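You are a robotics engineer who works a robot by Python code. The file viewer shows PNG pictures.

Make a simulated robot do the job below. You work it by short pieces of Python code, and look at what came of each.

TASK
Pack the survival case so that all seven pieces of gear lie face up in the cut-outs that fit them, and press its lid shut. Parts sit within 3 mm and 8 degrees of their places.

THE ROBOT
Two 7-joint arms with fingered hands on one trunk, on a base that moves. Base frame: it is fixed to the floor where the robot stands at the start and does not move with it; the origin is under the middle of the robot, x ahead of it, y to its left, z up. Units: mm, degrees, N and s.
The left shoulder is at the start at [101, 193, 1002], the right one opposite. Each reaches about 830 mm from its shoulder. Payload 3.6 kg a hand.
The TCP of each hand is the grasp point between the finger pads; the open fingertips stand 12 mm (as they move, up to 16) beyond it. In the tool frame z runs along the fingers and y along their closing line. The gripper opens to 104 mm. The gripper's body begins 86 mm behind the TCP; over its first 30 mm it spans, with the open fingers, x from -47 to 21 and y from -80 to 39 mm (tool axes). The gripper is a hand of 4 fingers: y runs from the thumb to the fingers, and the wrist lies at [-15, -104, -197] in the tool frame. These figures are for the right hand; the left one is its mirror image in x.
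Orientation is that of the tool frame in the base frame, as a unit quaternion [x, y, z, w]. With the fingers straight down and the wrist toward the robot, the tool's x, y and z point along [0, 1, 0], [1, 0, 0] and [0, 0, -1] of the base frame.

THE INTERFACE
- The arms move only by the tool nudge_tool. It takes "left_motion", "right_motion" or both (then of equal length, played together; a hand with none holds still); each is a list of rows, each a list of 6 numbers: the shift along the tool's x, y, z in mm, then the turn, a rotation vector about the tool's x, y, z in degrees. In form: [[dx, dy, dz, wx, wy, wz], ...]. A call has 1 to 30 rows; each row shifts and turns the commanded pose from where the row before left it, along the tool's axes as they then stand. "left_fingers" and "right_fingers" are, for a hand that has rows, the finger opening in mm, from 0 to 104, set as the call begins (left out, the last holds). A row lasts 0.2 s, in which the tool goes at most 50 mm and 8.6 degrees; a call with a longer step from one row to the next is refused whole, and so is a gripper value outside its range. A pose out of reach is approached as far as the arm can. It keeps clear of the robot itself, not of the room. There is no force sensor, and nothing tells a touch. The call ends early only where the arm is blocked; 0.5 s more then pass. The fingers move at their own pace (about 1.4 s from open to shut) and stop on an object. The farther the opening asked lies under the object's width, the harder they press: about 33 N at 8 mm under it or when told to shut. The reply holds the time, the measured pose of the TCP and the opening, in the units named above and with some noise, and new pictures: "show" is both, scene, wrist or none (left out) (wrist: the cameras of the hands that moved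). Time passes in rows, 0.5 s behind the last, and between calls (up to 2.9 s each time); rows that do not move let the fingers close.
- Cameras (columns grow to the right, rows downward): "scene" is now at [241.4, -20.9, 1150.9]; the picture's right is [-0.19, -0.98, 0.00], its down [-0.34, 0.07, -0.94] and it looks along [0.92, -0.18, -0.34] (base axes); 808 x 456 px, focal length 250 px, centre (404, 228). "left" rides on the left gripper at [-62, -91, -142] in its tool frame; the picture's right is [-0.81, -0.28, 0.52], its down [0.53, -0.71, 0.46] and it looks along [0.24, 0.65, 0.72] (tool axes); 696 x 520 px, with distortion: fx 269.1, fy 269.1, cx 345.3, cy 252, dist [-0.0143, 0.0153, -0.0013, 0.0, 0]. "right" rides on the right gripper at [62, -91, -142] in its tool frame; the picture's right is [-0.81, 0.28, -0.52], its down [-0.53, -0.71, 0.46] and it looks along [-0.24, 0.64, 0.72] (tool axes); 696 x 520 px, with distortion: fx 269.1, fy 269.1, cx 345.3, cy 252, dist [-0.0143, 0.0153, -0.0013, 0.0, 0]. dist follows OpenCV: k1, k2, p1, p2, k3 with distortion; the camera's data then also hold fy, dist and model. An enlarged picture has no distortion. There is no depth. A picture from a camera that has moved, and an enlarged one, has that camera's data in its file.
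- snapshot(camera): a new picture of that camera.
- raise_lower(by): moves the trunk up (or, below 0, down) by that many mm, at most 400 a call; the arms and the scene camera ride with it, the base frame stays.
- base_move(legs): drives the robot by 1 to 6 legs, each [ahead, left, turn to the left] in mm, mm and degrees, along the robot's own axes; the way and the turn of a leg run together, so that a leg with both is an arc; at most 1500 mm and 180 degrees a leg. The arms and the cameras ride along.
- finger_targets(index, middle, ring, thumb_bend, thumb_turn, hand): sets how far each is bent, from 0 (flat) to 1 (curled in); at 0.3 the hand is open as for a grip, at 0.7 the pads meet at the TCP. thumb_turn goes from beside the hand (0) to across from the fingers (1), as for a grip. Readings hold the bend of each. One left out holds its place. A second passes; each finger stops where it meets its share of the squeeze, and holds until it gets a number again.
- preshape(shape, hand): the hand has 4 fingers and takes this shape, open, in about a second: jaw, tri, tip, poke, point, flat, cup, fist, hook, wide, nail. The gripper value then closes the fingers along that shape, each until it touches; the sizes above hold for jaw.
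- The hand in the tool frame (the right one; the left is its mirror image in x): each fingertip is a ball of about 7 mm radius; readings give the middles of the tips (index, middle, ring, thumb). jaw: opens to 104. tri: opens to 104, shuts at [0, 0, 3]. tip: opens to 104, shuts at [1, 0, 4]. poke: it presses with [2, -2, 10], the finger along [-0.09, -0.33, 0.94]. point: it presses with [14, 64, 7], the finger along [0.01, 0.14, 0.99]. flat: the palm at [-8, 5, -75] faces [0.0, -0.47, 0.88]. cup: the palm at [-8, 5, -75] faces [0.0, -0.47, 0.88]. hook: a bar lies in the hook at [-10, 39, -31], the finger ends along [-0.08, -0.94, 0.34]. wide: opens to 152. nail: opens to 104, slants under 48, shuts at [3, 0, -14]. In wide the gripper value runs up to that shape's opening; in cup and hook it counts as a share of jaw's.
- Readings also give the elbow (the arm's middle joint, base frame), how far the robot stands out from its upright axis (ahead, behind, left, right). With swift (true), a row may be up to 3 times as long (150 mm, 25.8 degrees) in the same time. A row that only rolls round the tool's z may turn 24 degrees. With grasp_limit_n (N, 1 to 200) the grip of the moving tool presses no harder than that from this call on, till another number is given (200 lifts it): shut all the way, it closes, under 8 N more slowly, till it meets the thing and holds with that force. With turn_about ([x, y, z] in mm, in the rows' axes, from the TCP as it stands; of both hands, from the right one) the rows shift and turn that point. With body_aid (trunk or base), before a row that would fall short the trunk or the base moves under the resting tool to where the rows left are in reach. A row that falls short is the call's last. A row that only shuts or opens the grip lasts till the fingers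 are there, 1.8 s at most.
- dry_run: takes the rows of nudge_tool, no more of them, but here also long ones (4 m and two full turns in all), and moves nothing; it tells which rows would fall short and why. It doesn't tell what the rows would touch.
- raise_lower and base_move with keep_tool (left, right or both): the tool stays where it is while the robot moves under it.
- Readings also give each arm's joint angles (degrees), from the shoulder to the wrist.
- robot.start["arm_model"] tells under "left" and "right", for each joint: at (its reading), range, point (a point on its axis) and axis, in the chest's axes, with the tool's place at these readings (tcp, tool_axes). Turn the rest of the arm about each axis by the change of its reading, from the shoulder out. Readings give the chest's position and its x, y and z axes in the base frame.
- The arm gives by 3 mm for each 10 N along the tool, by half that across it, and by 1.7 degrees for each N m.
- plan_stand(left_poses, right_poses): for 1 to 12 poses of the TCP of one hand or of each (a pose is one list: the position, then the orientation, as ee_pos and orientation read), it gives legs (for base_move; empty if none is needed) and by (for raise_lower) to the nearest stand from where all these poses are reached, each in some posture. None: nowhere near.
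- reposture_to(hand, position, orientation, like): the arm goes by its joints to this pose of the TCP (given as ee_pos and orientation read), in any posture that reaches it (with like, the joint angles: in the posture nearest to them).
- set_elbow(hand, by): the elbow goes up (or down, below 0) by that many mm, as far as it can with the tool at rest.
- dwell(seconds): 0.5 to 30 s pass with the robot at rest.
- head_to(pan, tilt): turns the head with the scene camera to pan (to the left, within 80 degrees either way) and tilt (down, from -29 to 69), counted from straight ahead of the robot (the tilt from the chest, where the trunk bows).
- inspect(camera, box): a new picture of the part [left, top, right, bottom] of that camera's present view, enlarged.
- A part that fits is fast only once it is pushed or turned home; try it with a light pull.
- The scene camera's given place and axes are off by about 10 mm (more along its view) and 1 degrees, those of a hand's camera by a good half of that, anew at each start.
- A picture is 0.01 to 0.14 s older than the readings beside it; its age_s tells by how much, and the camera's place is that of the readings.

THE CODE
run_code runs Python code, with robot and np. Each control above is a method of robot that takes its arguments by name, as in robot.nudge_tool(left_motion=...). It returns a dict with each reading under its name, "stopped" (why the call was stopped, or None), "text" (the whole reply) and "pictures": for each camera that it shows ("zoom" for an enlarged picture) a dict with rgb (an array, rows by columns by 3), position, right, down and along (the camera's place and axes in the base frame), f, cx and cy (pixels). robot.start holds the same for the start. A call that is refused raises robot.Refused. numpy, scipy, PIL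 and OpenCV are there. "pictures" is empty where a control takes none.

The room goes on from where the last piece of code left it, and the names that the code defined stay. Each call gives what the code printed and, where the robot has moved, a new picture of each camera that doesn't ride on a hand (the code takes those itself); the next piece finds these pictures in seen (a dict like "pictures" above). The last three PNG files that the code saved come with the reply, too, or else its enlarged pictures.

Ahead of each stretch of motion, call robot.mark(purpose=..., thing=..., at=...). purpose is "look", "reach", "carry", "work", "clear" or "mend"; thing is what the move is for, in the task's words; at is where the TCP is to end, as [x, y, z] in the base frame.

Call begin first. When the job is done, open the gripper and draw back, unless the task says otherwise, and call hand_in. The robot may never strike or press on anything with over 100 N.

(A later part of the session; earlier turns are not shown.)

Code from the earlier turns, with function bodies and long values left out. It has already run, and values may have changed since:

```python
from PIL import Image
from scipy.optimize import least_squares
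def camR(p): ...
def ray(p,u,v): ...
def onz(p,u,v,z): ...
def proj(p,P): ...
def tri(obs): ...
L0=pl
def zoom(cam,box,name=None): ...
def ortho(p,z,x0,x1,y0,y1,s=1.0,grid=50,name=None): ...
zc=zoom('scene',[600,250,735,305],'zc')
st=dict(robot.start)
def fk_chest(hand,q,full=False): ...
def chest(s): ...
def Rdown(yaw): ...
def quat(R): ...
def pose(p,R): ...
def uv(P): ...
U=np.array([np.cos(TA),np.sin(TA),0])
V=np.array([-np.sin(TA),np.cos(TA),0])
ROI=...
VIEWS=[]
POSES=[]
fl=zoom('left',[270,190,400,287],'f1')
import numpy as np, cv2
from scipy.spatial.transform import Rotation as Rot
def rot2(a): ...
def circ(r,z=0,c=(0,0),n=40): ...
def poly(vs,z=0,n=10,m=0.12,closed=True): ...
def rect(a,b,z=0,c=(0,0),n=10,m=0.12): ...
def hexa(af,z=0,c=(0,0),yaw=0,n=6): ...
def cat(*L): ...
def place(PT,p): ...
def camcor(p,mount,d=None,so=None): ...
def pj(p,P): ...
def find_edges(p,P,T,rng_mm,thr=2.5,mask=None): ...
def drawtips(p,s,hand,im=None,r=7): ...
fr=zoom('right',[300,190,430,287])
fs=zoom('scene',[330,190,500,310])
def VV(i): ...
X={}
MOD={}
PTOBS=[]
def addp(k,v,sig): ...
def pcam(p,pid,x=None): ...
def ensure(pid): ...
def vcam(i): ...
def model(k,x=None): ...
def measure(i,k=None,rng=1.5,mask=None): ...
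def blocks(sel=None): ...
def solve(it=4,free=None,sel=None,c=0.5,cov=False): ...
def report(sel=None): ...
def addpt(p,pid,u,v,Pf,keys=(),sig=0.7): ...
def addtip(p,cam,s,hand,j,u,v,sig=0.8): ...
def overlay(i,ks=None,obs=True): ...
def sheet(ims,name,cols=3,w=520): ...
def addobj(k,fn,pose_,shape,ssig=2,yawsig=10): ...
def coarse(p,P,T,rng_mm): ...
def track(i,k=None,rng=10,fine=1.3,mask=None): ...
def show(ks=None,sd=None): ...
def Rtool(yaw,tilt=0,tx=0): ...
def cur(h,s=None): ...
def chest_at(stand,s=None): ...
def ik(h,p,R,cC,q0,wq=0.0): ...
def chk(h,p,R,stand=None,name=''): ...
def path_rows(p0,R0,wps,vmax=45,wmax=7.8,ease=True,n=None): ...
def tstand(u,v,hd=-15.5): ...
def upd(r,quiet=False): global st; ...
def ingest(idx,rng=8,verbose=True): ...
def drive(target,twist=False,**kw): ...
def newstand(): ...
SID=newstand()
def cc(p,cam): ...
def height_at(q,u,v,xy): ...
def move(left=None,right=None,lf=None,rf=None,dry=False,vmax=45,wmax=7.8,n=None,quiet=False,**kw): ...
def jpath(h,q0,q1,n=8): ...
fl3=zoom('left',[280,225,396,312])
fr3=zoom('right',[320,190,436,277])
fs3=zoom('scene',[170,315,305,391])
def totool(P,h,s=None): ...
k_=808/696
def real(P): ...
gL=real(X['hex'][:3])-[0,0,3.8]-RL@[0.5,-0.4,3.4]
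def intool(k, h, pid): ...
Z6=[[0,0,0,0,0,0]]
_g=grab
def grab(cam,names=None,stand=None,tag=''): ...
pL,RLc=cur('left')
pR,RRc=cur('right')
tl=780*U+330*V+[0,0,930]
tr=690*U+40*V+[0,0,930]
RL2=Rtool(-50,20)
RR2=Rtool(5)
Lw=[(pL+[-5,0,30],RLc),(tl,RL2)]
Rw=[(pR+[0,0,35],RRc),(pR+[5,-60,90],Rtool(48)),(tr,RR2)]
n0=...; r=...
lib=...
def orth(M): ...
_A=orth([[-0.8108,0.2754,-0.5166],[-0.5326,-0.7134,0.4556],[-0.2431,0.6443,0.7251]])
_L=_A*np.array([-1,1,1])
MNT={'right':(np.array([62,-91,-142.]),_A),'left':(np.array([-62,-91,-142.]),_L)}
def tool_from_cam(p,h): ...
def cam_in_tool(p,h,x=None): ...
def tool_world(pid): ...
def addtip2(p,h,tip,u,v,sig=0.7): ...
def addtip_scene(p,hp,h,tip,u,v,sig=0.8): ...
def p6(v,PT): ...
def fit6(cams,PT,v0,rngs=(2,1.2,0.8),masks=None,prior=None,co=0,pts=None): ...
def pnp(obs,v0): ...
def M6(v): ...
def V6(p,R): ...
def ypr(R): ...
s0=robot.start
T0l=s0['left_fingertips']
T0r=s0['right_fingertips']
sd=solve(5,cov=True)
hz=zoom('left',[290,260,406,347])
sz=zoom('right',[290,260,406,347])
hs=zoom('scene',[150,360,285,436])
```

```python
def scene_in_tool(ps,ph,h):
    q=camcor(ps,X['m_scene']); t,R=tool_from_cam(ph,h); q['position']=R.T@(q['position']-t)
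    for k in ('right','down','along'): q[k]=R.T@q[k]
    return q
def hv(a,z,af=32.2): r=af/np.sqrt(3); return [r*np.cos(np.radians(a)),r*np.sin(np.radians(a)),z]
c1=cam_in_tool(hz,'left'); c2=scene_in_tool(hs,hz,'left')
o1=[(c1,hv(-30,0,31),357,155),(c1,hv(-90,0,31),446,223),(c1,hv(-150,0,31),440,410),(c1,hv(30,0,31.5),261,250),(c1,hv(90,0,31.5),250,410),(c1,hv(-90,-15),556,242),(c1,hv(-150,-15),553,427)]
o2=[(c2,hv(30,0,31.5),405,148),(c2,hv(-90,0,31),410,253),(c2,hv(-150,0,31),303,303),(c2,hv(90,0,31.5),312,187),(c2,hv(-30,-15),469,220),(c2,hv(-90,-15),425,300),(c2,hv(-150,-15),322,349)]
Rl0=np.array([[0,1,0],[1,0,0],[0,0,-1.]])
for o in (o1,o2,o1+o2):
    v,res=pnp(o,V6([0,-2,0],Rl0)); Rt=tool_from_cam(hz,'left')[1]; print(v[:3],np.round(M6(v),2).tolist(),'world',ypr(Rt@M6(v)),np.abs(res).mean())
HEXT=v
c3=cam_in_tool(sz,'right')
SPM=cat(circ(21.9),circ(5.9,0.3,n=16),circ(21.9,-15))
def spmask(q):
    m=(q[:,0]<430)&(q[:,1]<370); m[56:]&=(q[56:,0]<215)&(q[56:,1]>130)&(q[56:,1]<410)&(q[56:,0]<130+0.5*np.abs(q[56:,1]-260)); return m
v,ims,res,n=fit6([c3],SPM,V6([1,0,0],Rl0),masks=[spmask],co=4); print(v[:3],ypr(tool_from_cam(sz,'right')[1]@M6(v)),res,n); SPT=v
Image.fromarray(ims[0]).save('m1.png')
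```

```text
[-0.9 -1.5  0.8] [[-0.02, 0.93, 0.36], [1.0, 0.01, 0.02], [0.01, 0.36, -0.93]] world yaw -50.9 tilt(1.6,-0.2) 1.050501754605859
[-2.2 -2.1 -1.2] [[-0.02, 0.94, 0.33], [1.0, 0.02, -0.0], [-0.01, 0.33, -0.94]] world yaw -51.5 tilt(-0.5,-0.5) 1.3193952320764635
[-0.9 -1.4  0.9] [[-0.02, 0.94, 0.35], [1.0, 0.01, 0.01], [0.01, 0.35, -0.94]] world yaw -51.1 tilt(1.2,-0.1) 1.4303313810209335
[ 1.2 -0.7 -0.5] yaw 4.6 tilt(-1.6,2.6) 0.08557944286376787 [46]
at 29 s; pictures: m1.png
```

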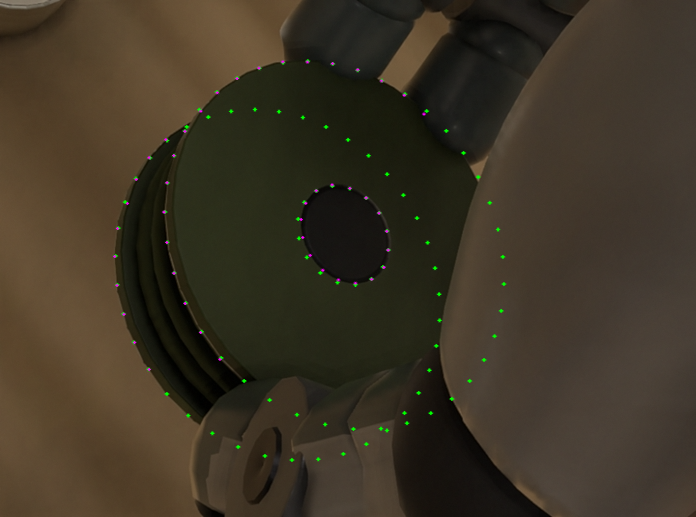

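```python
C4=[]
for a1,a2 in [((262,247),(329,294)),((735,280),(671,251)),((465,139),(377,74)),((75,117),(84,105))]:
    P,e=tri([(vcam(10),*a1),(vcam(64),*a2)]); print(P,e); C4.append(P)
C4=np.array(C4); cen=C4.mean(0); d=(C4[0]-C4[1]+C4[3]-C4[2])/2; print(cen,np.linalg.norm(d),np.linalg.norm((C4[0]-C4[3]+C4[1]-C4[2])/2),np.degrees(np.arctan2(d[1],d[0])))
addobj('case',lambda s:cat(rect(s[0],s[1],n=12),rect(s[0]-2*s[2],s[1]-2*s[2],n=12,m=0.18)),[*cen,np.degrees(np.arctan2(d[1],d[0]))],[np.linalg.norm(d),116,3],ssig=[15,15,1])
for i in (10,41,64): print(track(i,rng=3,fine=1.0))
solve(3)
for i in (10,41,64): measure(i,rng=.9)
sd=solve(3,cov=True); show(['case','tray','lid'],sd); report(lambda i,k:k=='case')
def lortho(q,k,dz,hx_,hy_,s=5,grid=10,name=None):
    """view flattened on the plane dz under object k's top, in its own axes: right = -x, up = -y"""
    p=X[k] if isinstance(k,str) else k
    xs=np.arange(hx_,-hx_,-1/s); ys=np.arange(-hy_,hy_,1/s); XX,YY=np.meshgrid(xs,ys)
    P=np.c_[XX.ravel(),YY.ravel(),np.full(XX.size,dz)]@rot2(p[3]).T+p[:3]
    w=pj(q,P).astype(np.float32)-0.5; im=cv2.remap(q['rgb'],w[:,0].reshape(XX.shape),w[:,1].reshape(XX.shape),cv2.INTER_CUBIC)
    im=(255*(im/255.)**0.6).astype(np.uint8); ov=im.copy()
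    for x in np.arange(-(hx_//grid)*grid,hx_,grid):
        c=int(round((hx_-x)*s)); cv2.line(ov,(c,0),(c,im.shape[0]),(0,255,255),1)
        for I in (im,ov): cv2.putText(I,str(int(x)),(c+2,12),0,0.4,(255,255,0),1)
    for y in np.arange(-(hy_//grid)*grid,hy_,grid):
        r_=int(round((y+hy_)*s)); cv2.line(ov,(0,r_),(im.shape[1],r_),(0,255,255),1)
        for I in (im,ov): cv2.putText(I,str(int(y)),(2,r_-2),0,0.4,(255,255,0),1)
    im=cv2.addWeighted(im,0.75,ov,0.25,0)
    if name: Image.fromarray(im).save(name+'.png')
    return im
Image.fromarray(np.vstack([lortho(vcam(i),'case',-24,90,62) for i in (41,64)])).save('m1.png')
Image.fromarray(overlay(64)).save('m2.png')
```

```text
[ 636.  -692.4  826.2] [1.244588099303602, 1.2445880993034057]
[ 581.4 -850.   827.3] [1.9774114144720671, 1.9774114144719632]
[ 692.  -888.4  825.6] [2.570082607991649, 2.5700826079917003]
[ 746.5 -732.8  823.3] [1.9834098546108025, 1.9834098546107384]
[ 664.  -790.9  825.6] 165.8362807294092 117.40584892219123 70.76931425249845
([3.0, -3.0], np.float64(4.9), 61)
([-2.9, -3.3], np.float64(6.2), 91)
([2.8, 0.5], np.float64(4.8), 74)
case [658.55, -776.17, 835.13, 71.65] [163.4, 113.0, 2.9] +-[1.19, 1.57, 1.23, 0.3]
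tray [543.75, -328.17, 810.29, 185.8] [158.0, 108.1, 19.6] +-[0.58, 0.43, 0.69, 0.14]
lid [565.35, -538.0, 818.58, 76.71] [172.5, 122.5] +-[0.79, 0.7, 0.9, 0.17]
10:case 89 0.17; 41:case 92 0.18; 64:case 82 0.12;
at 29 s; pictures: m1.png, m2.png
```

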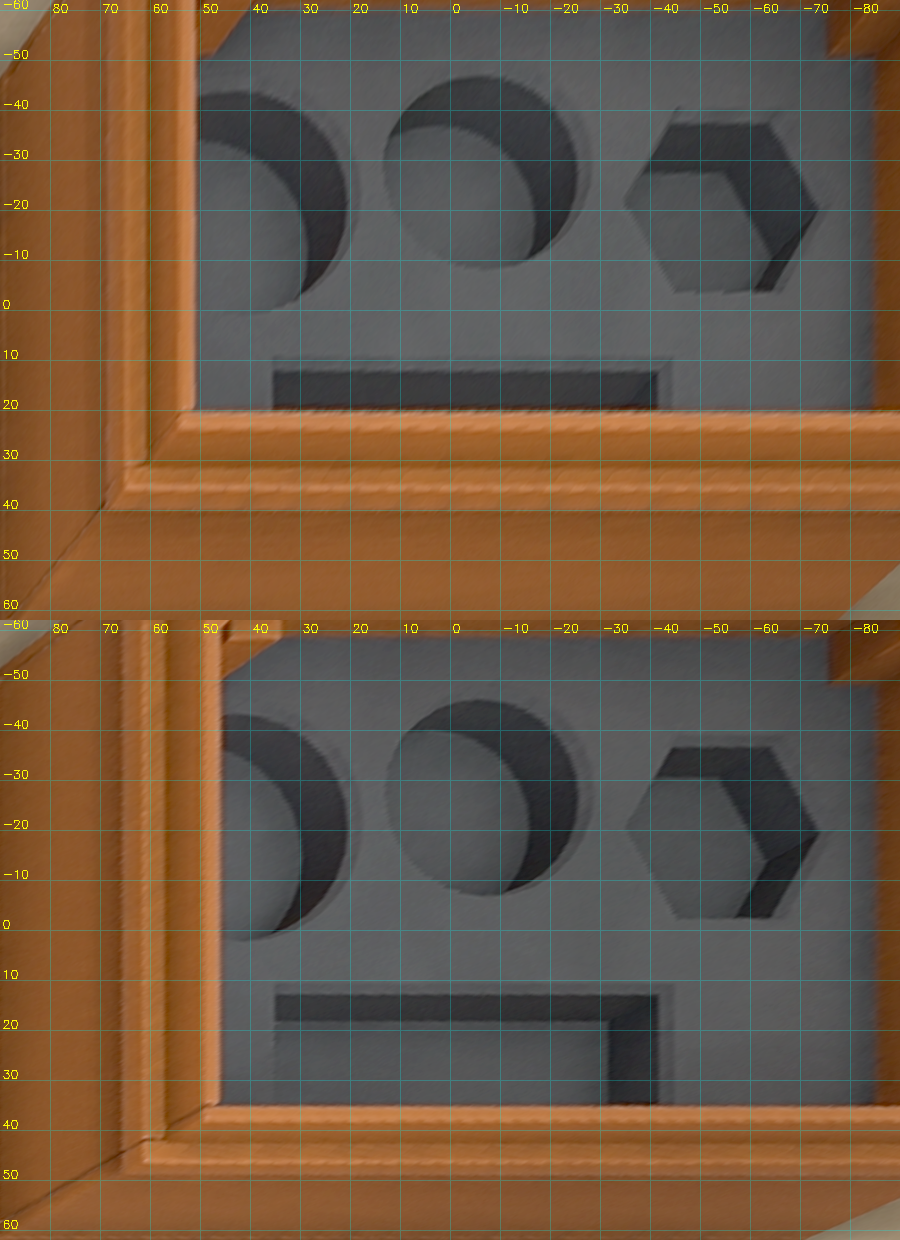

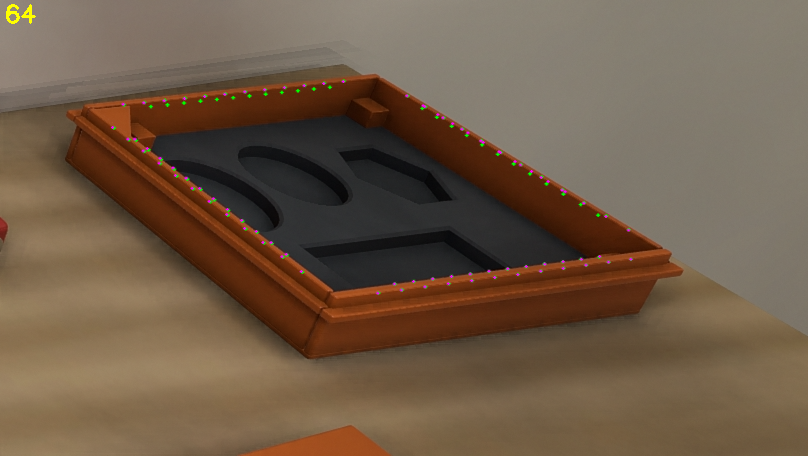

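```python
C4=[]
for a1,a2 in [((262,247),(329,294)),((735,280),(671,251)),((465,139),(377,74)),((75,117),(84,105))]:
    P,e=tri([(cc(zc,'scene'),*a1),(vcam(64),*a2)]); print(P,e); C4.append(P)
C4=np.array(C4); cen=C4.mean(0); d=(C4[0]-C4[1]+C4[3]-C4[2])/2; W_=np.linalg.norm((C4[0]-C4[3]+C4[1]-C4[2])/2); print(cen,np.linalg.norm(d),W_)
addobj('case',MOD['case'],[*cen,np.degrees(np.arctan2(d[1],d[0]))],[np.linalg.norm(d),W_,2.5],ssig=[15,15,.5])
for it in range(2):
    for i in (10,41,64): measure(i,rng=1.0)
    sd=solve(3,cov=True)
show(['case'],sd); report(lambda i,k:k=='case')
def incase(x,y,z=0): return rot2(X['case'][3])@np.array([x,y,z])+X['case'][:3]
def marg(h,p,R,stand):
    q,e,m,el=ik(h,p,R,chest_at(stand),np.array([90,30,-60,90,60,-70,10.])); return (-round(e) if e>1 else round(m))
fy=X['case'][3]-90
jobs=[('spool','right',incase(48,-18,-10),Rtool(fy)),('hex','left',incase(-49,-17,-10),Rtool(fy,20)),('hexhi','left',incase(-49,-17,50),Rtool(fy,20)),('steelR','right',[745,-512,812],Rtool(62)),('steelR in','right',incase(2,27,-10),Rtool(fy)),('steelRl','right',[745,-512,812],Rtool(-27)),('candle','left',[764,-93,815],Rtool(-20)),('candle in','left',incase(0,-24,-10),Rtool(fy-70)),('tray','left',[544,-328,820],Rtool(5.8)),('tray in','left',incase(0,0,5),Rtool(-108.5)),('wh','right',[500,-755,812],Rtool(84))]
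print([j[0] for j in jobs])
for u_,v_,hd in [(260,-520,-15.5),(260,-600,-15.5),(300,-560,-15.5),(300,-620,-15.5),(260,-560,-30),(300,-520,-30),(260,-620,0)]:
    print(u_,v_,hd,[marg(h,p,R,tstand(u_,v_,hd)) for n_,h,p,R in jobs])
```

```text
[ 633.3 -682.8  834.5] [0.5851836228557934, 0.585183622855622]
[ 579.6 -839.1  835. ] [0.11246613126715757, 0.11246613126760198]
[ 687.9 -874.4  835. ] [0.35947809904405087, 0.3594780990442273]
[ 741.1 -720.2  833.5] [0.17625922996797136, 0.17625922996786123]
[ 660.5 -779.1  834.5] 164.19433290195013 114.02432611302416
case [659.5, -777.85, 835.1, 71.66] [165.6, 115.7, 2.9] +-[1.18, 1.53, 1.22, 0.29]
10:case 93 0.11; 41:case 96 0.11; 64:case 96 0.07;
['spool', 'hex', 'hexhi', 'steelR', 'steelR in', 'steelRl', 'candle', 'candle in', 'tray', 'tray in', 'wh']
260 -520 -15.5 [30, 13, 14, 0, 26, -17, 47, 37, -8, 35, 33]
260 -600 -15.5 [28, 22, 18, -44, 20, -76, -27, 47, 9, 41, 36]
300 -560 -15.5 [23, 17, 21, 2, 15, -34, 39, 48, -8, 45, 25]
300 -620 -15.5 [24, 24, 17, -35, 12, -80, -26, 51, 8, 43, 28]
260 -560 -30 [16, 20, 21, -85, 28, -117, 12, 53, 2, 46, 45]
300 -520 -30 [27, 17, 13, -37, 31, -74, 46, 49, -36, 49, 36]
260 -620 0 [25, 9, 10, -2, 21, -21, -55, 23, 18, 20, 25]
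at 29 s; pictures: none, as the robot has not moved
```

```python
Cst=tstand(272,-550,-15.5)
robot.mark(purpose='carry',thing='spool and hex tin',at=[float(x) for x in incase(48,-18,-10)])
r=drive(Cst,twist=True); SID=newstand()
r=upd(robot.head_to(pan=0,tilt=48),True); print(st['head pan, tilt'])
ROI['case']=(X['case'][:3]-[0,0,8],112)
n0=len(VIEWS)
for cam in ['scene','left','right']: print(cam,grab(cam,[k for k in ROI if k not in('hex','spool')]))
sheet([POSES[-2]['full']['rgb'],POSES[-1]['full']['rgb']],'m2',2,696)
sheet([overlay(i) for i in range(n0,len(VIEWS))],'m1',4,348)
```

```text
leg [  -1.  -683.8] -0.40000000000000036
left [659.3, -545.4, 928.8] yaw -50.3 z [0.258, 0.219, -0.941] open 25.2 q [109.4, 61.9, -73.8, 127.9, 54.7, -73.7, 25.8] el [479.3, -224.9, 1085.2]
right [494.2, -799.3, 929.8] yaw 4.6 z [0.004, -0.001, -1.0] open 37.1 q [101.8, 52.0, -64.6, 142.4, 55.7, -89.5, 63.0] el [278.8, -1078.4, 1051.3]
t 35.6 base [116.3, -596.8, -15.2] chest [175.7, -613.4, 1123.7] [0.8188, -0.2223, -0.5292] out [547.0, 275.0, 521.0, 494.0]
[0.1, 47.9]
scene (15, [(96, 'candle'), (97, 'matches'), (98, 'btn'), (99, 'tray'), (100, 'lid'), (101, 'steel'), (102, 'torch'), (103, 'case'), (104, 'whistle')])
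left (16, [(105, 'lid'), (106, 'steel'), (107, 'torch'), (108, 'case')])
right (17, [(109, 'lid'), (110, 'steel'), (111, 'torch'), (112, 'case'), (113, 'whistle')])
at 37 s; pictures: scene, m2.png, m1.png
```

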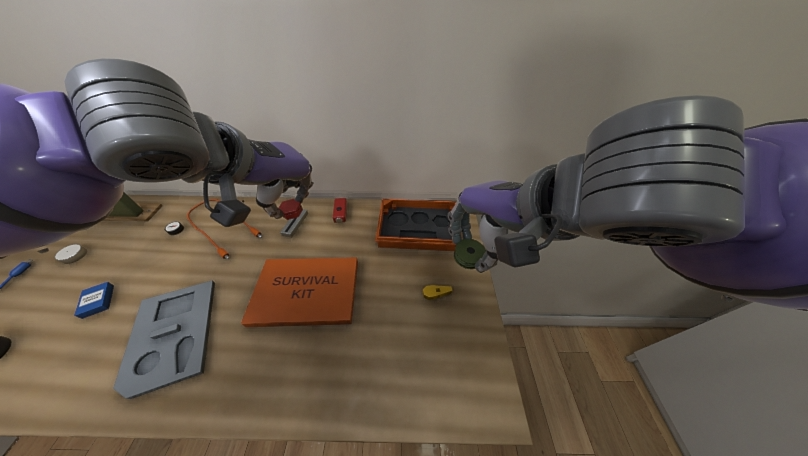

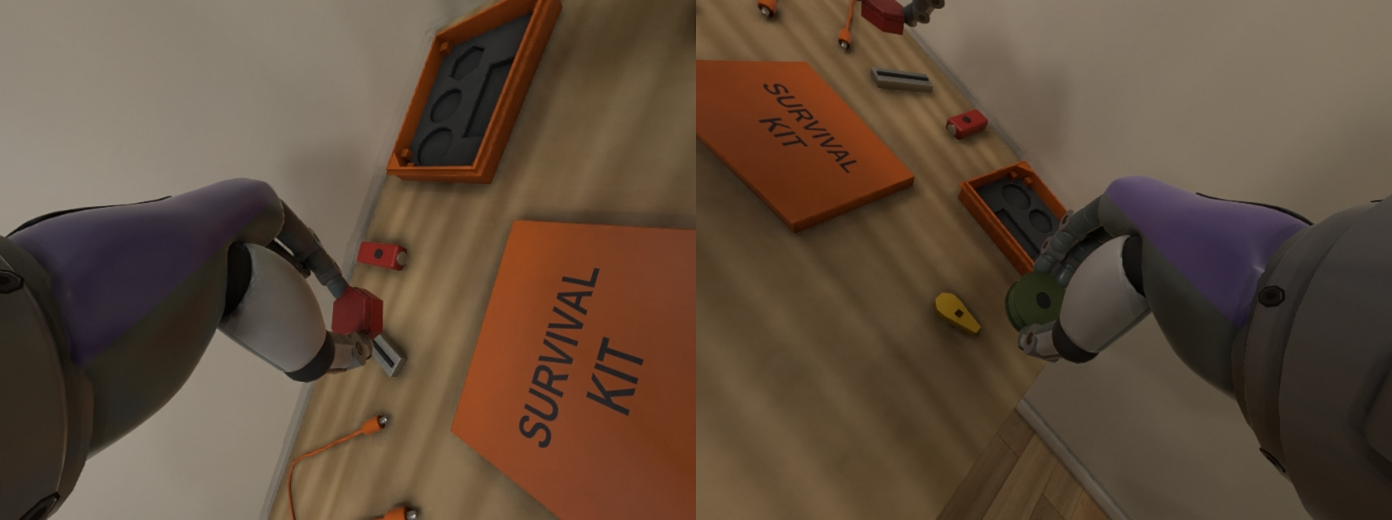

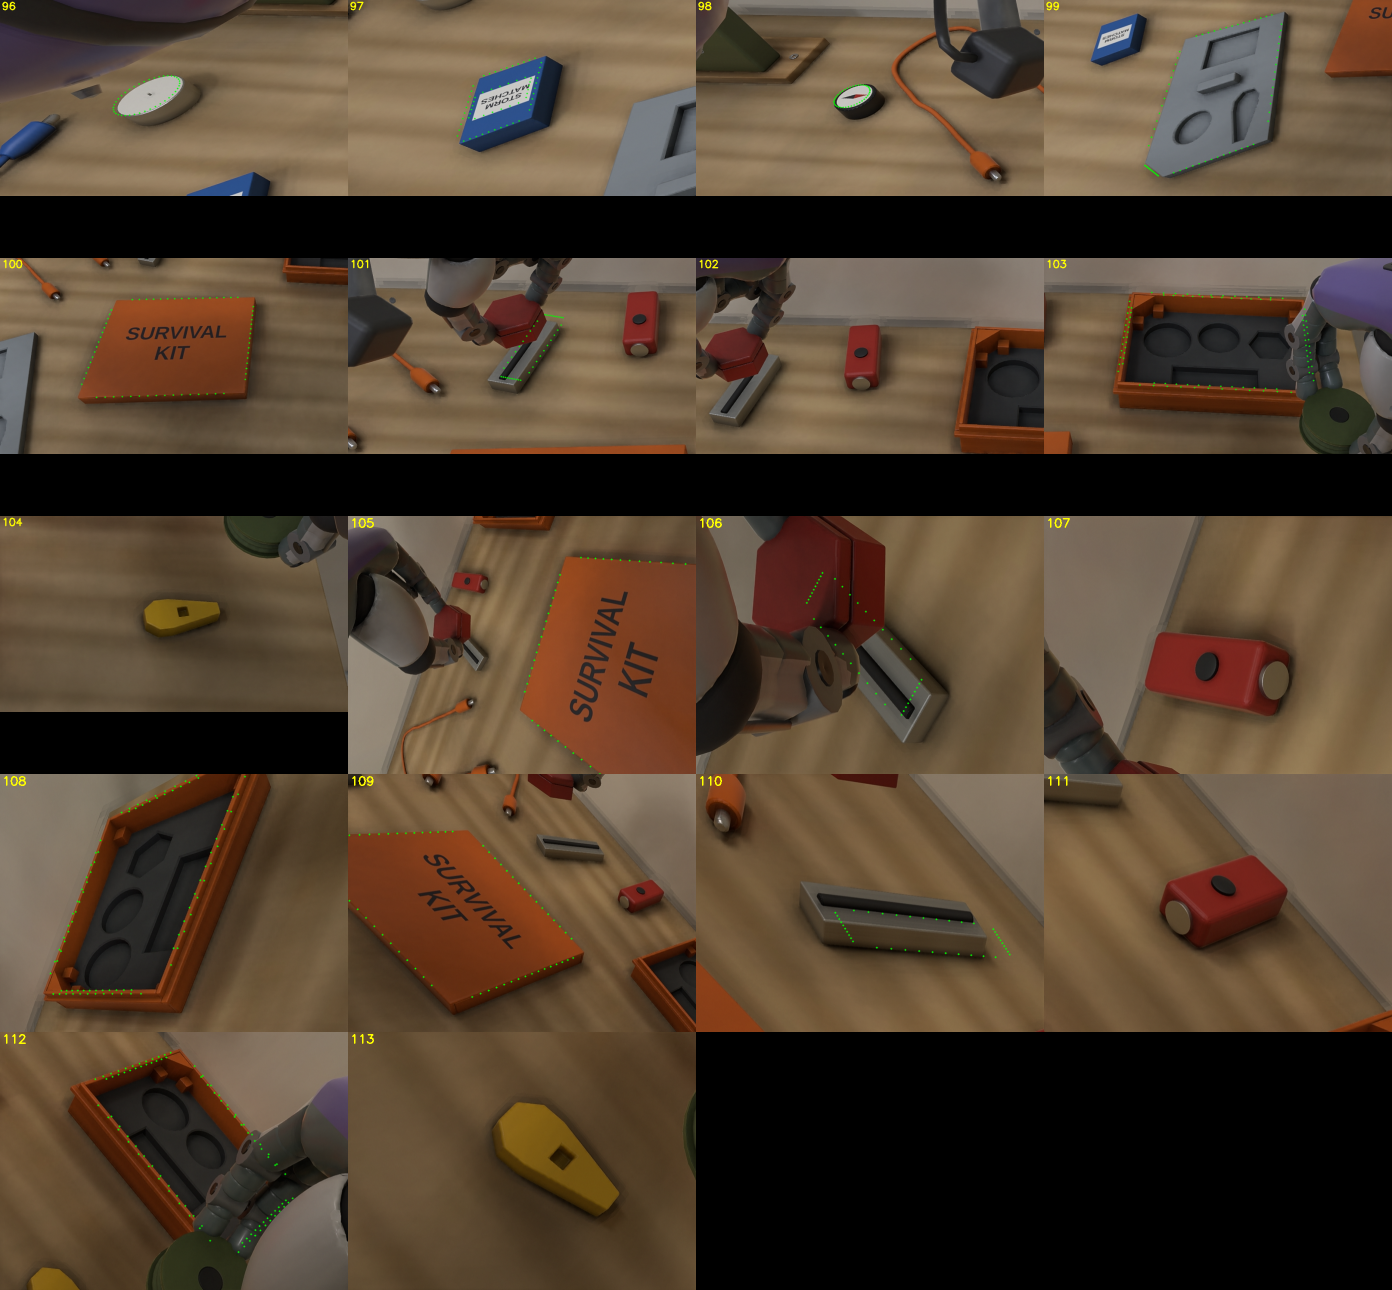

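```python
VIEWS[103]['mask']={'case':pj(vcam(103),model('case')[0])[:,0]<560}
q_=pj(vcam(112),model('case')[0]); VIEWS[112]['mask']={'case':(q_[:,0]*0.85+q_[:,1]*0.6)<510}
sd=ingest([96,97,98,99,100,103,105,108,109,112],rng=5,verbose=False); report(lambda i,k:i>95); show(['m_scene','m_left','m_right','case','lid','tray','candle','btn','matches'],sd); print(X[('s',2)],[np.round(X[('d',i)],2).tolist() for i in range(15,18)])
Image.fromarray(np.vstack([lortho(vcam(i),'case',-22,90,62,s=5) for i in (103,108,112)])).save('m1.png')
sz=zoom('right',[290,260,406,347]); ss=zoom('scene',[410,205,545,281])
def spmask(q):
    m=(q[:,0]<430)&(q[:,1]<370); m[:40]&=~((q[:40,0]<270)&(q[:40,1]>130)); m[56:]&=(q[56:,0]<215)&(q[56:,1]>130)&(q[56:,1]<410)&(q[56:,0]<130+0.5*np.abs(q[56:,1]-260)); return m
v,ims,res,n=fit6([cam_in_tool(sz,'right')],SPM,SPT,masks=[spmask],co=3); print(SPT[:3],v[:3],ypr(tool_from_cam(sz,'right')[1]@M6(v)),res,n,st['right_fingertips'])
c2=scene_in_tool(ss,sz,'right'); im=np.ascontiguousarray(ss['rgb'].copy())
for a_ in pj(c2,p6(v,SPM)[0]): cv2.circle(im,(int(a_[0]),int(a_[1])),1,(0,255,0),-1)
Image.fromarray(np.hstack([ims[0][:456],im])).save('m2.png')
```

```text
96:candle 40 0.33; 97:matches 64 0.05; 98:btn 40 0.05; 99:tray 70 0.09; 100:lid 64 0.07; 103:case 71 0.07; 105:lid 37 0.05; 108:case 89 0.05; 109:lid 54 0.11; 112:case 53 0.11;
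m_scene [-3.05, -6.18, 3.06, -0.48, 0.57, -0.29]  +-[0.41, 0.46, 0.49, 0.06, 0.06, 0.05]
m_left [-1.13, -2.65, 7.47, 0.87, -0.17, 0.1]  +-[0.34, 0.34, 0.5, 0.06, 0.07, 0.06]
m_right [2.86, -0.69, -6.64, -0.24, -0.91, 0.15]  +-[0.34, 0.35, 0.59, 0.07, 0.07, 0.06]
case [659.31, -776.93, 835.07, 71.65] [165.3, 115.4, 2.9] +-[0.88, 0.8, 0.67, 0.18]
lid [565.22, -537.34, 818.76, 76.7] [172.1, 122.3] +-[0.65, 0.53, 0.56, 0.14]
tray [543.8, -328.02, 810.14, 185.82] [158.0, 108.1, 19.6] +-[0.51, 0.39, 0.52, 0.13]
candle [763.9, -93.71, 815.73, 0.0] [18.5] +-[0.53, 0.48, 0.49, 0.01]
btn [789.08, -265.62, 814.68, -0.0] [12.6] +-[0.57, 0.51, 0.54, 0.01]
matches [639.79, -187.79, 815.12, 14.16] [51.8, 35.8, 21.0, 28.9] +-[0.49, 0.39, 0.5, 0.28]
[-0.   0.7 -0. ] [[-0.1, -0.11, -0.22, 0.01, -0.06, -0.01], [-0.01, 0.09, -0.01, -0.0, 0.0, 0.04], [0.09, 0.12, 0.12, -0.04, 0.04, -0.0]]
[ 1.2 -0.7 -0.5] [ 0.7 -0.9 -0.1] yaw 4.9 tilt(-0.2,0.5) 0.056189666126677376 [36] [[8.8, 24.7, 3.0], [-9.7, 25.4, 4.4], [-25.4, -4.4, -65.8], [-0.1, -26.3, 3.4]]
at 37 s; pictures: m1.png, m2.png
```

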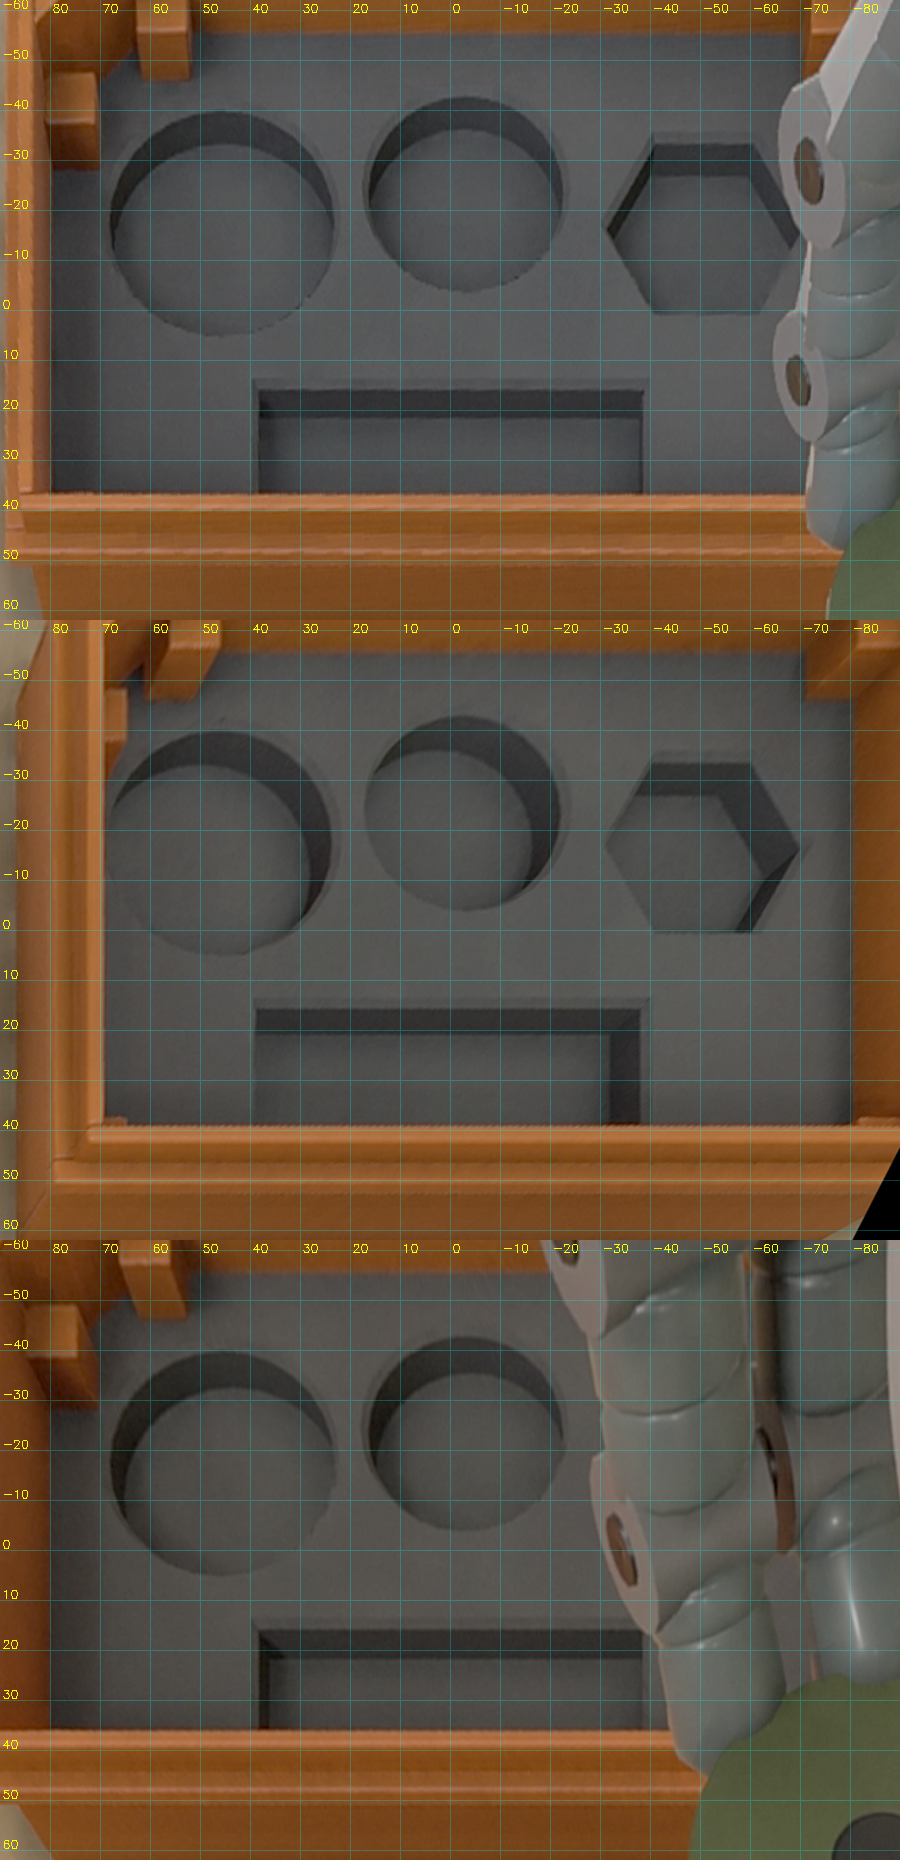

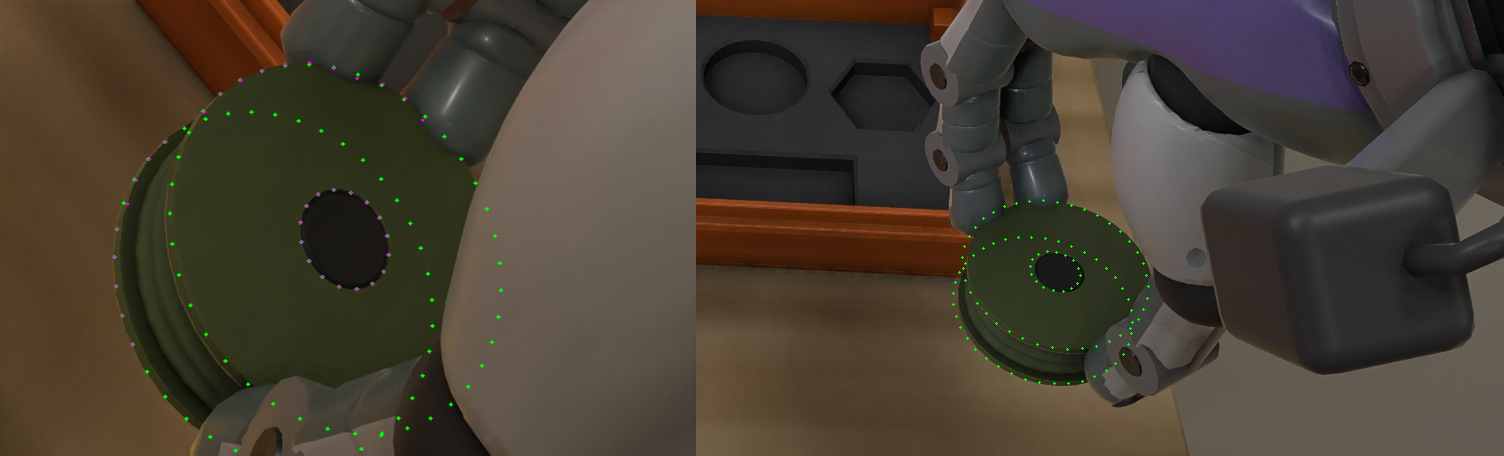

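```python
for dl in (25,35,45,55):
    for dz in (-7,50): chk('right',incase(45.6,-18.4,dz),Rtool(fy-dl),None,'d%d'%dl)
fz=zoom('right',[325,195,441,282]); tz=zoom('right',[290,290,406,377])
sheet([fz['rgb'],tz['rgb']],'m1',2,696); Image.fromarray(ss['rgb']).save('m2.png')
```

```text
d25 right err 0.0 margin 8 [  79   -3  -45   84   -5 -107   66] elbow [ 384 -829  914]
d25 right err 0.0 margin 17 [116  11 -88  86  48 -98 100] elbow [ 434 -912 1081]
d35 right err 0.0 margin 5 [  80   -7  -44   79   -9 -110   73] elbow [ 391 -812  921]
d35 right err 0.0 margin 11 [ 115    7  -86   81   48 -104  106] elbow [ 440 -894 1077]
d45 right err 0.0 margin 1 [  83   -8  -47   73   -6 -114   84] elbow [ 402 -807  937]
d45 right err 0.0 margin 16 [ 126    3 -102   75   65  -99  120] elbow [ 448 -872 1129]
d55 right err 0.0 margin 0 [  81  -17  -35   66  -23 -115   83] elbow [ 399 -763  935]
d55 right err 0.0 margin 12 [ 125    0 -100   68   67 -103  125] elbow [ 451 -854 1122]
at 37 s; pictures: m1.png, m2.png
```

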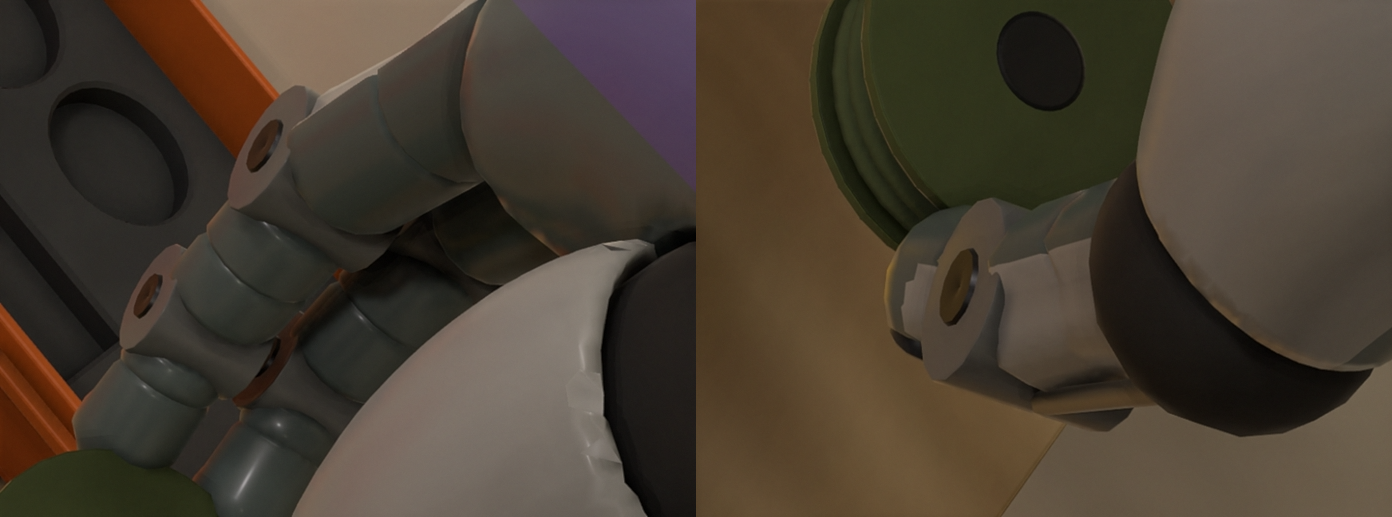

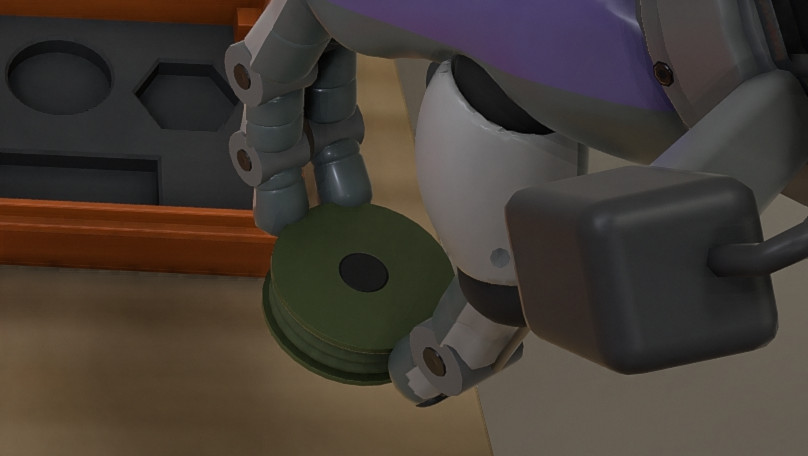

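```python
cf=cam_in_tool(fz,'right'); ct=cam_in_tool(tz,'right'); c2=scene_in_tool(ss,fz,'right')
hubs={}
for nm,a1,a2 in [('dip',(cf,146,295),(c2,243,159)),('pip',(cf,262,146),(c2,241,75)),('thumb',(ct,956-696,286),(c2,432,362))]:
    P,e=tri([a1,a2]); hubs[nm]=P; print(nm,P,np.round(e,2))
def onx(c,u,v,x): d=ray(c,u,v); return c['position']+d*(x-c['position'][0])/d[0]
print('dip',[onx(cf,u,v,hubs['dip'][0]-.8)[1:].round(1).tolist() for u,v in [(186,246),(167,246),(140,280),(122,322),(124,350),(160,315),(180,280)]])
print('pip',[onx(cf,u,v,hubs['pip'][0]-.8)[1:].round(1).tolist() for u,v in [(318,92),(295,86),(255,125),(230,180),(235,208),(285,165)]])
print('thumb',[onx(ct,u-696,v,hubs['thumb'][0]-.8)[1:].round(1).tolist() for u,v in [(992,198),(955,232),(927,305),(921,352),(932,378),(965,365),(1000,310)]])
print('nail',tri([(ct,893-696,333),(c2,416,402)]))
```

```text
dip [ 18.7  29.6 -15. ] [0.2 0.2]
pip [ 19.9  36.  -38.3] [0.4 0.4]
thumb [ 10.4 -39.  -21.9] [0.3 0.3]
dip [[35.3, -19.4], [40.2, -12.6], [37.8, -7.5], [30.8, -7.0], [23.1, -11.8], [23.8, -19.5], [27.9, -21.7]]
pip [[39.3, -45.7], [46.8, -38.7], [46.9, -30.7], [38.3, -29.2], [29.9, -33.8], [29.1, -43.5]]
thumb [[-29.4, -21.3], [-31.3, -15.2], [-38.5, -14.6], [-43.6, -17.0], [-46.8, -21.4], [-46.7, -27.3], [-42.6, -30.7]]
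nail (array([  5.3, -35.6,   2.7]), [0.0254309031442087, 0.02543090314421727])
at 37 s; pictures: none, as the robot has not moved
```

```python
SPT=v.copy()
LAST={'left':16,'right':17}
def tw(h):
    """where the tool truly is (model frame), by a fresh camera pose"""
    full=robot.snapshot(camera=h)['pictures'][h]
    for pid in range(len(POSES)-1,-1,-1):
        P=POSES[pid]
        if P['cam']==h and P['stand']==SID and np.allclose(P['full']['position'],full['position'],atol=0.01) and np.allclose(P['full']['along'],full['along'],atol=1e-5): return tool_world(pid)
    POSES.append(dict(cam=h,full=full,stand=SID,tag='',st=dict(st))); return tool_world(len(POSES)-1)
def go(left=None,right=None,lf=None,rf=None,dry=False,vmax=45,wmax=7.8,n=None,**kw):
    W={'left':left,'right':right}; W={h:w for h,w in W.items() if w is not None}
    S={h:tw(h) for h in W}
    N=n or max(len(path_rows(*S[h],w,vmax,wmax)) for h,w in W.items())
    a={h+'_motion':path_rows(*S[h],w,vmax,wmax,n=N) for h,w in W.items()}
    if dry:
        r=robot.dry_run(**a); t=r['text'].split('\n')[0]; print(N,'rows:',t); return 'every row' in t
    if lf is not None: a['left_fingers']=lf
    if rf is not None: a['right_fingers']=rf
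    r=upd(robot.nudge_tool(**a,**kw),True)
    for h,w in W.items():
        p,R=tw(h); print(h,'at',p,'err',np.round(p-w[-1][0],1),np.round(np.degrees(Rot.from_matrix(R@w[-1][1].T).as_rotvec()),2).tolist(),'open',st[h+'_opening'],'tips',st[h+'_fingertips'],'\n   q',st[h+'_joint angles'],'el',st[h+'_elbow'])
    return r
def FL(p): return [float(round(x,1)) for x in p]
FO=-22.
CUT={'spool':(45.6,-18.4),'candle':(-3.1,-24.3),'hex':(-50.5,-17.4),'steel':(-0.1,27.0)}
RS=Rtool(fy-57)
def spool_goal(h): return incase(*CUT['spool'],FO+15+h)-RS@SPT[:3]   # h: spool bottom over the foam
Lw=[(760*U-215*V+[0,0,940],Rtool(-45,20))]
Rw=[(spool_goal(75)+[-40,-15,0],Rtool(fy-35)),(spool_goal(36),RS)]
print(go(Lw,Rw,dry=True),go(Lw,Rw+[(spool_goal(-4),RS)],dry=True))
```

```text
12 rows: every row is in reach
13 rows: every row is in reach
True True
at 37 s; pictures: scene
```

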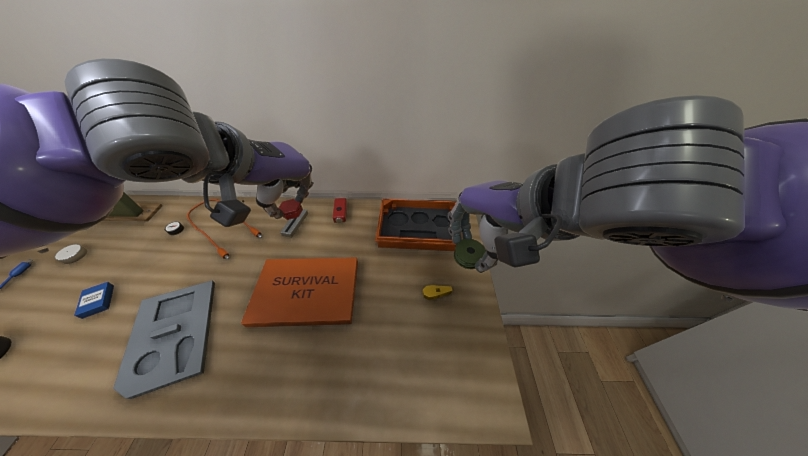

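```python
robot.mark(purpose='carry',thing='spool',at=FL(spool_goal(-3)))
Rw=[(spool_goal(75)+[-40,-15,0],Rtool(fy-35)),(spool_goal(30),RS)]
r=go(Lw,Rw)
n0=len(VIEWS); print(grab('right',['case']),grab('scene',['case']))
Image.fromarray(POSES[-2]['full']['rgb']).save('m2.png')
sheet([overlay(i) for i in range(n0,len(VIEWS))],'m1',2,760)
```

```text
left at [ 676.3 -411.7  941.1] err [ 1.4 -1.4  1.1] [-0.03, -0.06, 0.04] open 25.2 tips [[0.5, 17.9, 4.4], [8.6, -2.8, -58.1], [25.7, -4.5, -65.2], [0.3, -22.9, 3.1]] 
   q [107.6, 83.9, -70.7, 125.8, 65.3, -62.3, 10.8] el [385.4, -150.2, 1105.4]
right at [ 689.9 -740.7  856.9] err [-0.8 -0.3 -1.1] [0.05, -0.08, -0.4] open 37.0 tips [[8.8, 24.7, 3.0], [-9.7, 25.4, 4.4], [-25.4, -4.4, -65.8], [-0.1, -26.3, 3.4]] 
   q [117.9, -0.4, -94.8, 67.2, 58.4, -106.7, 125.4] el [451.8, -857.0, 1085.1]
(20, [(114, 'case')]) (21, [(115, 'case')])
at 40 s; pictures: scene, m2.png, m1.png
```

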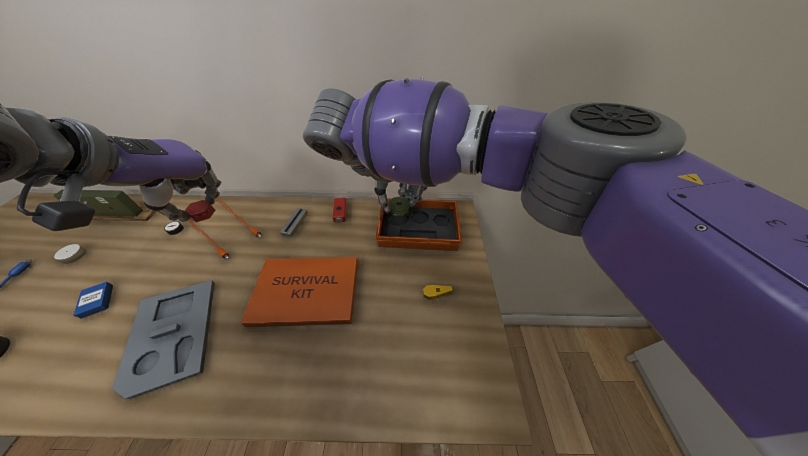

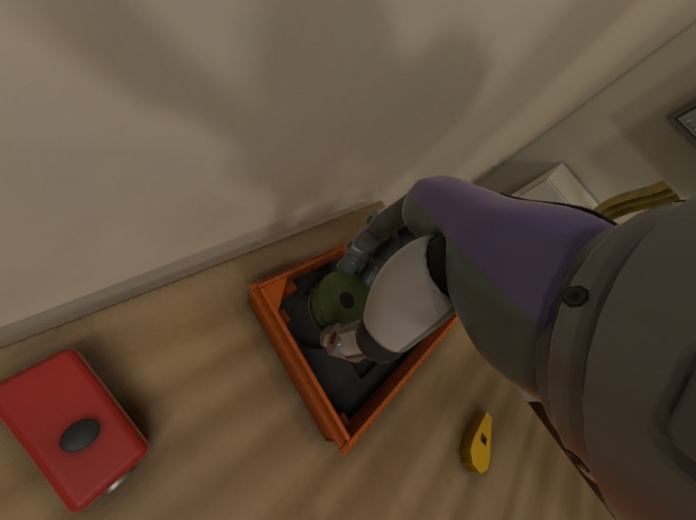

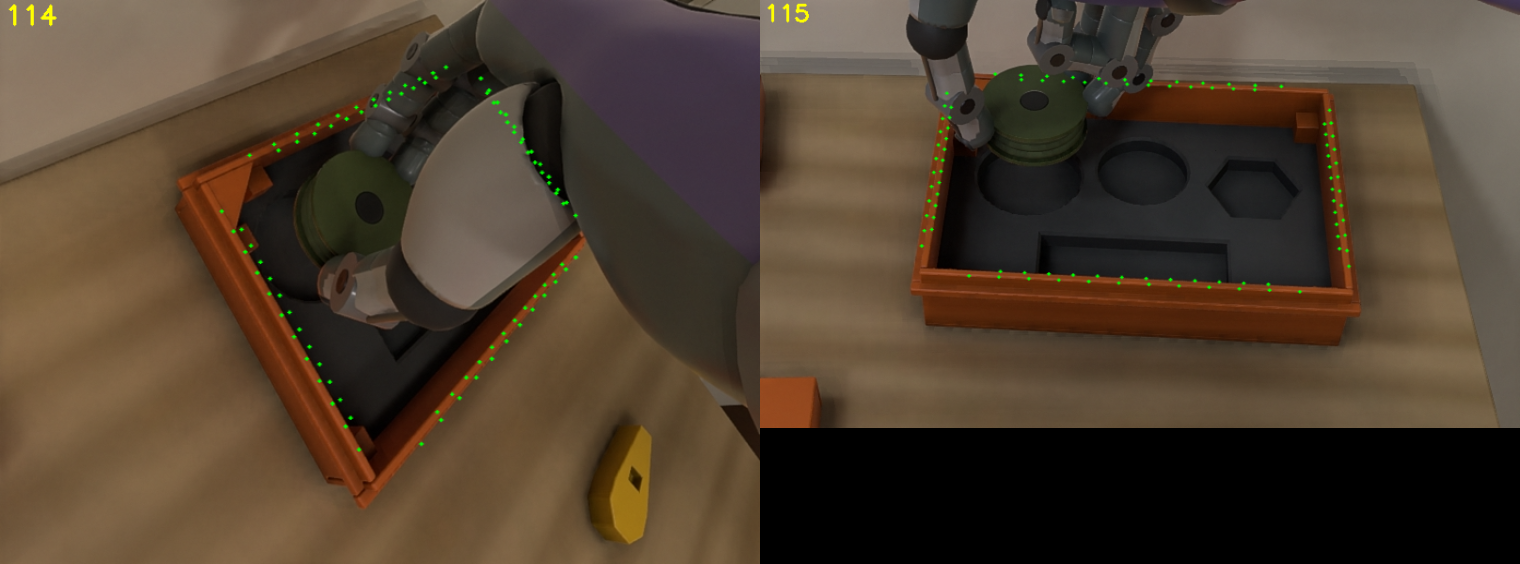

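```python
def orange(im):
    hsv=cv2.cvtColor(im,cv2.COLOR_RGB2HSV); return ((hsv[...,0]<17)&(hsv[...,1]>170)&(hsv[...,2]>35)).astype(np.uint8)
def automask(i,k='case',r_mm=0.0,fn=orange):
    q=vcam(i); P=model(k)[0]; w=pj(q,P); sc=np.mean((P-q['position'])@q['along'])/q['f']; m=cv2.morphologyEx(fn(q['rgb']),cv2.MORPH_OPEN,np.ones((3,3),np.uint8))
    D=cv2.distanceTransform(1-m,cv2.DIST_L2,3); H,W=m.shape
    ok=(w[:,0]>0)&(w[:,0]<W)&(w[:,1]>0)&(w[:,1]<H)
    ok[ok]=D[w[ok,1].astype(int),w[ok,0].astype(int)]<(r_mm/sc+3)
    VIEWS[i].setdefault('mask',{})[k]=ok; return ok.sum()
def fitcase(idx,k='case',rng=6,free=None):
    for i in idx: automask(i,k,4); print(i,track(i,k,rng=rng),end=' ')
    solve(4,c=1.5,free=free)
    for rg in (1.0,0.8):
        for i in idx: automask(i,k,0.5); measure(i,k,rng=rg)
        sd=solve(3,cov=True,free=free)
    report(lambda i,kk:i in idx); print([np.round(X[('d',VIEWS[i]['pid'])],2).tolist() for i in idx]); return sd
sd=fitcase([114,115]); show(['m_scene','m_left','m_right','case'],sd)
sheet([overlay(i) for i in (114,115)],'m1',2,760)
```

```text
114 ([-2.1, 1.3], np.float64(5.8), 61) 115 ([0.4, 0.4], np.float64(5.7), 83) 114:case 60 0.18; 115:case 80 0.06;
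[[0.32, -0.16, 0.18, 0.04, 0.05, -0.02], [-0.1, -0.06, 0.02, 0.02, -0.05, -0.0]]
m_scene [-3.07, -6.07, 3.53, -0.48, 0.54, -0.29]  +-[0.4, 0.45, 0.45, 0.06, 0.06, 0.05]
m_left [-1.02, -2.64, 7.91, 0.85, -0.2, 0.09]  +-[0.34, 0.33, 0.46, 0.06, 0.07, 0.06]
m_right [3.14, -0.68, -5.86, -0.22, -0.96, 0.14]  +-[0.32, 0.34, 0.5, 0.07, 0.06, 0.06]
case [660.35, -777.1, 834.29, 71.65] [165.6, 115.6, 2.9] +-[0.77, 0.67, 0.51, 0.15]
at 40 s; pictures: m1.png
```

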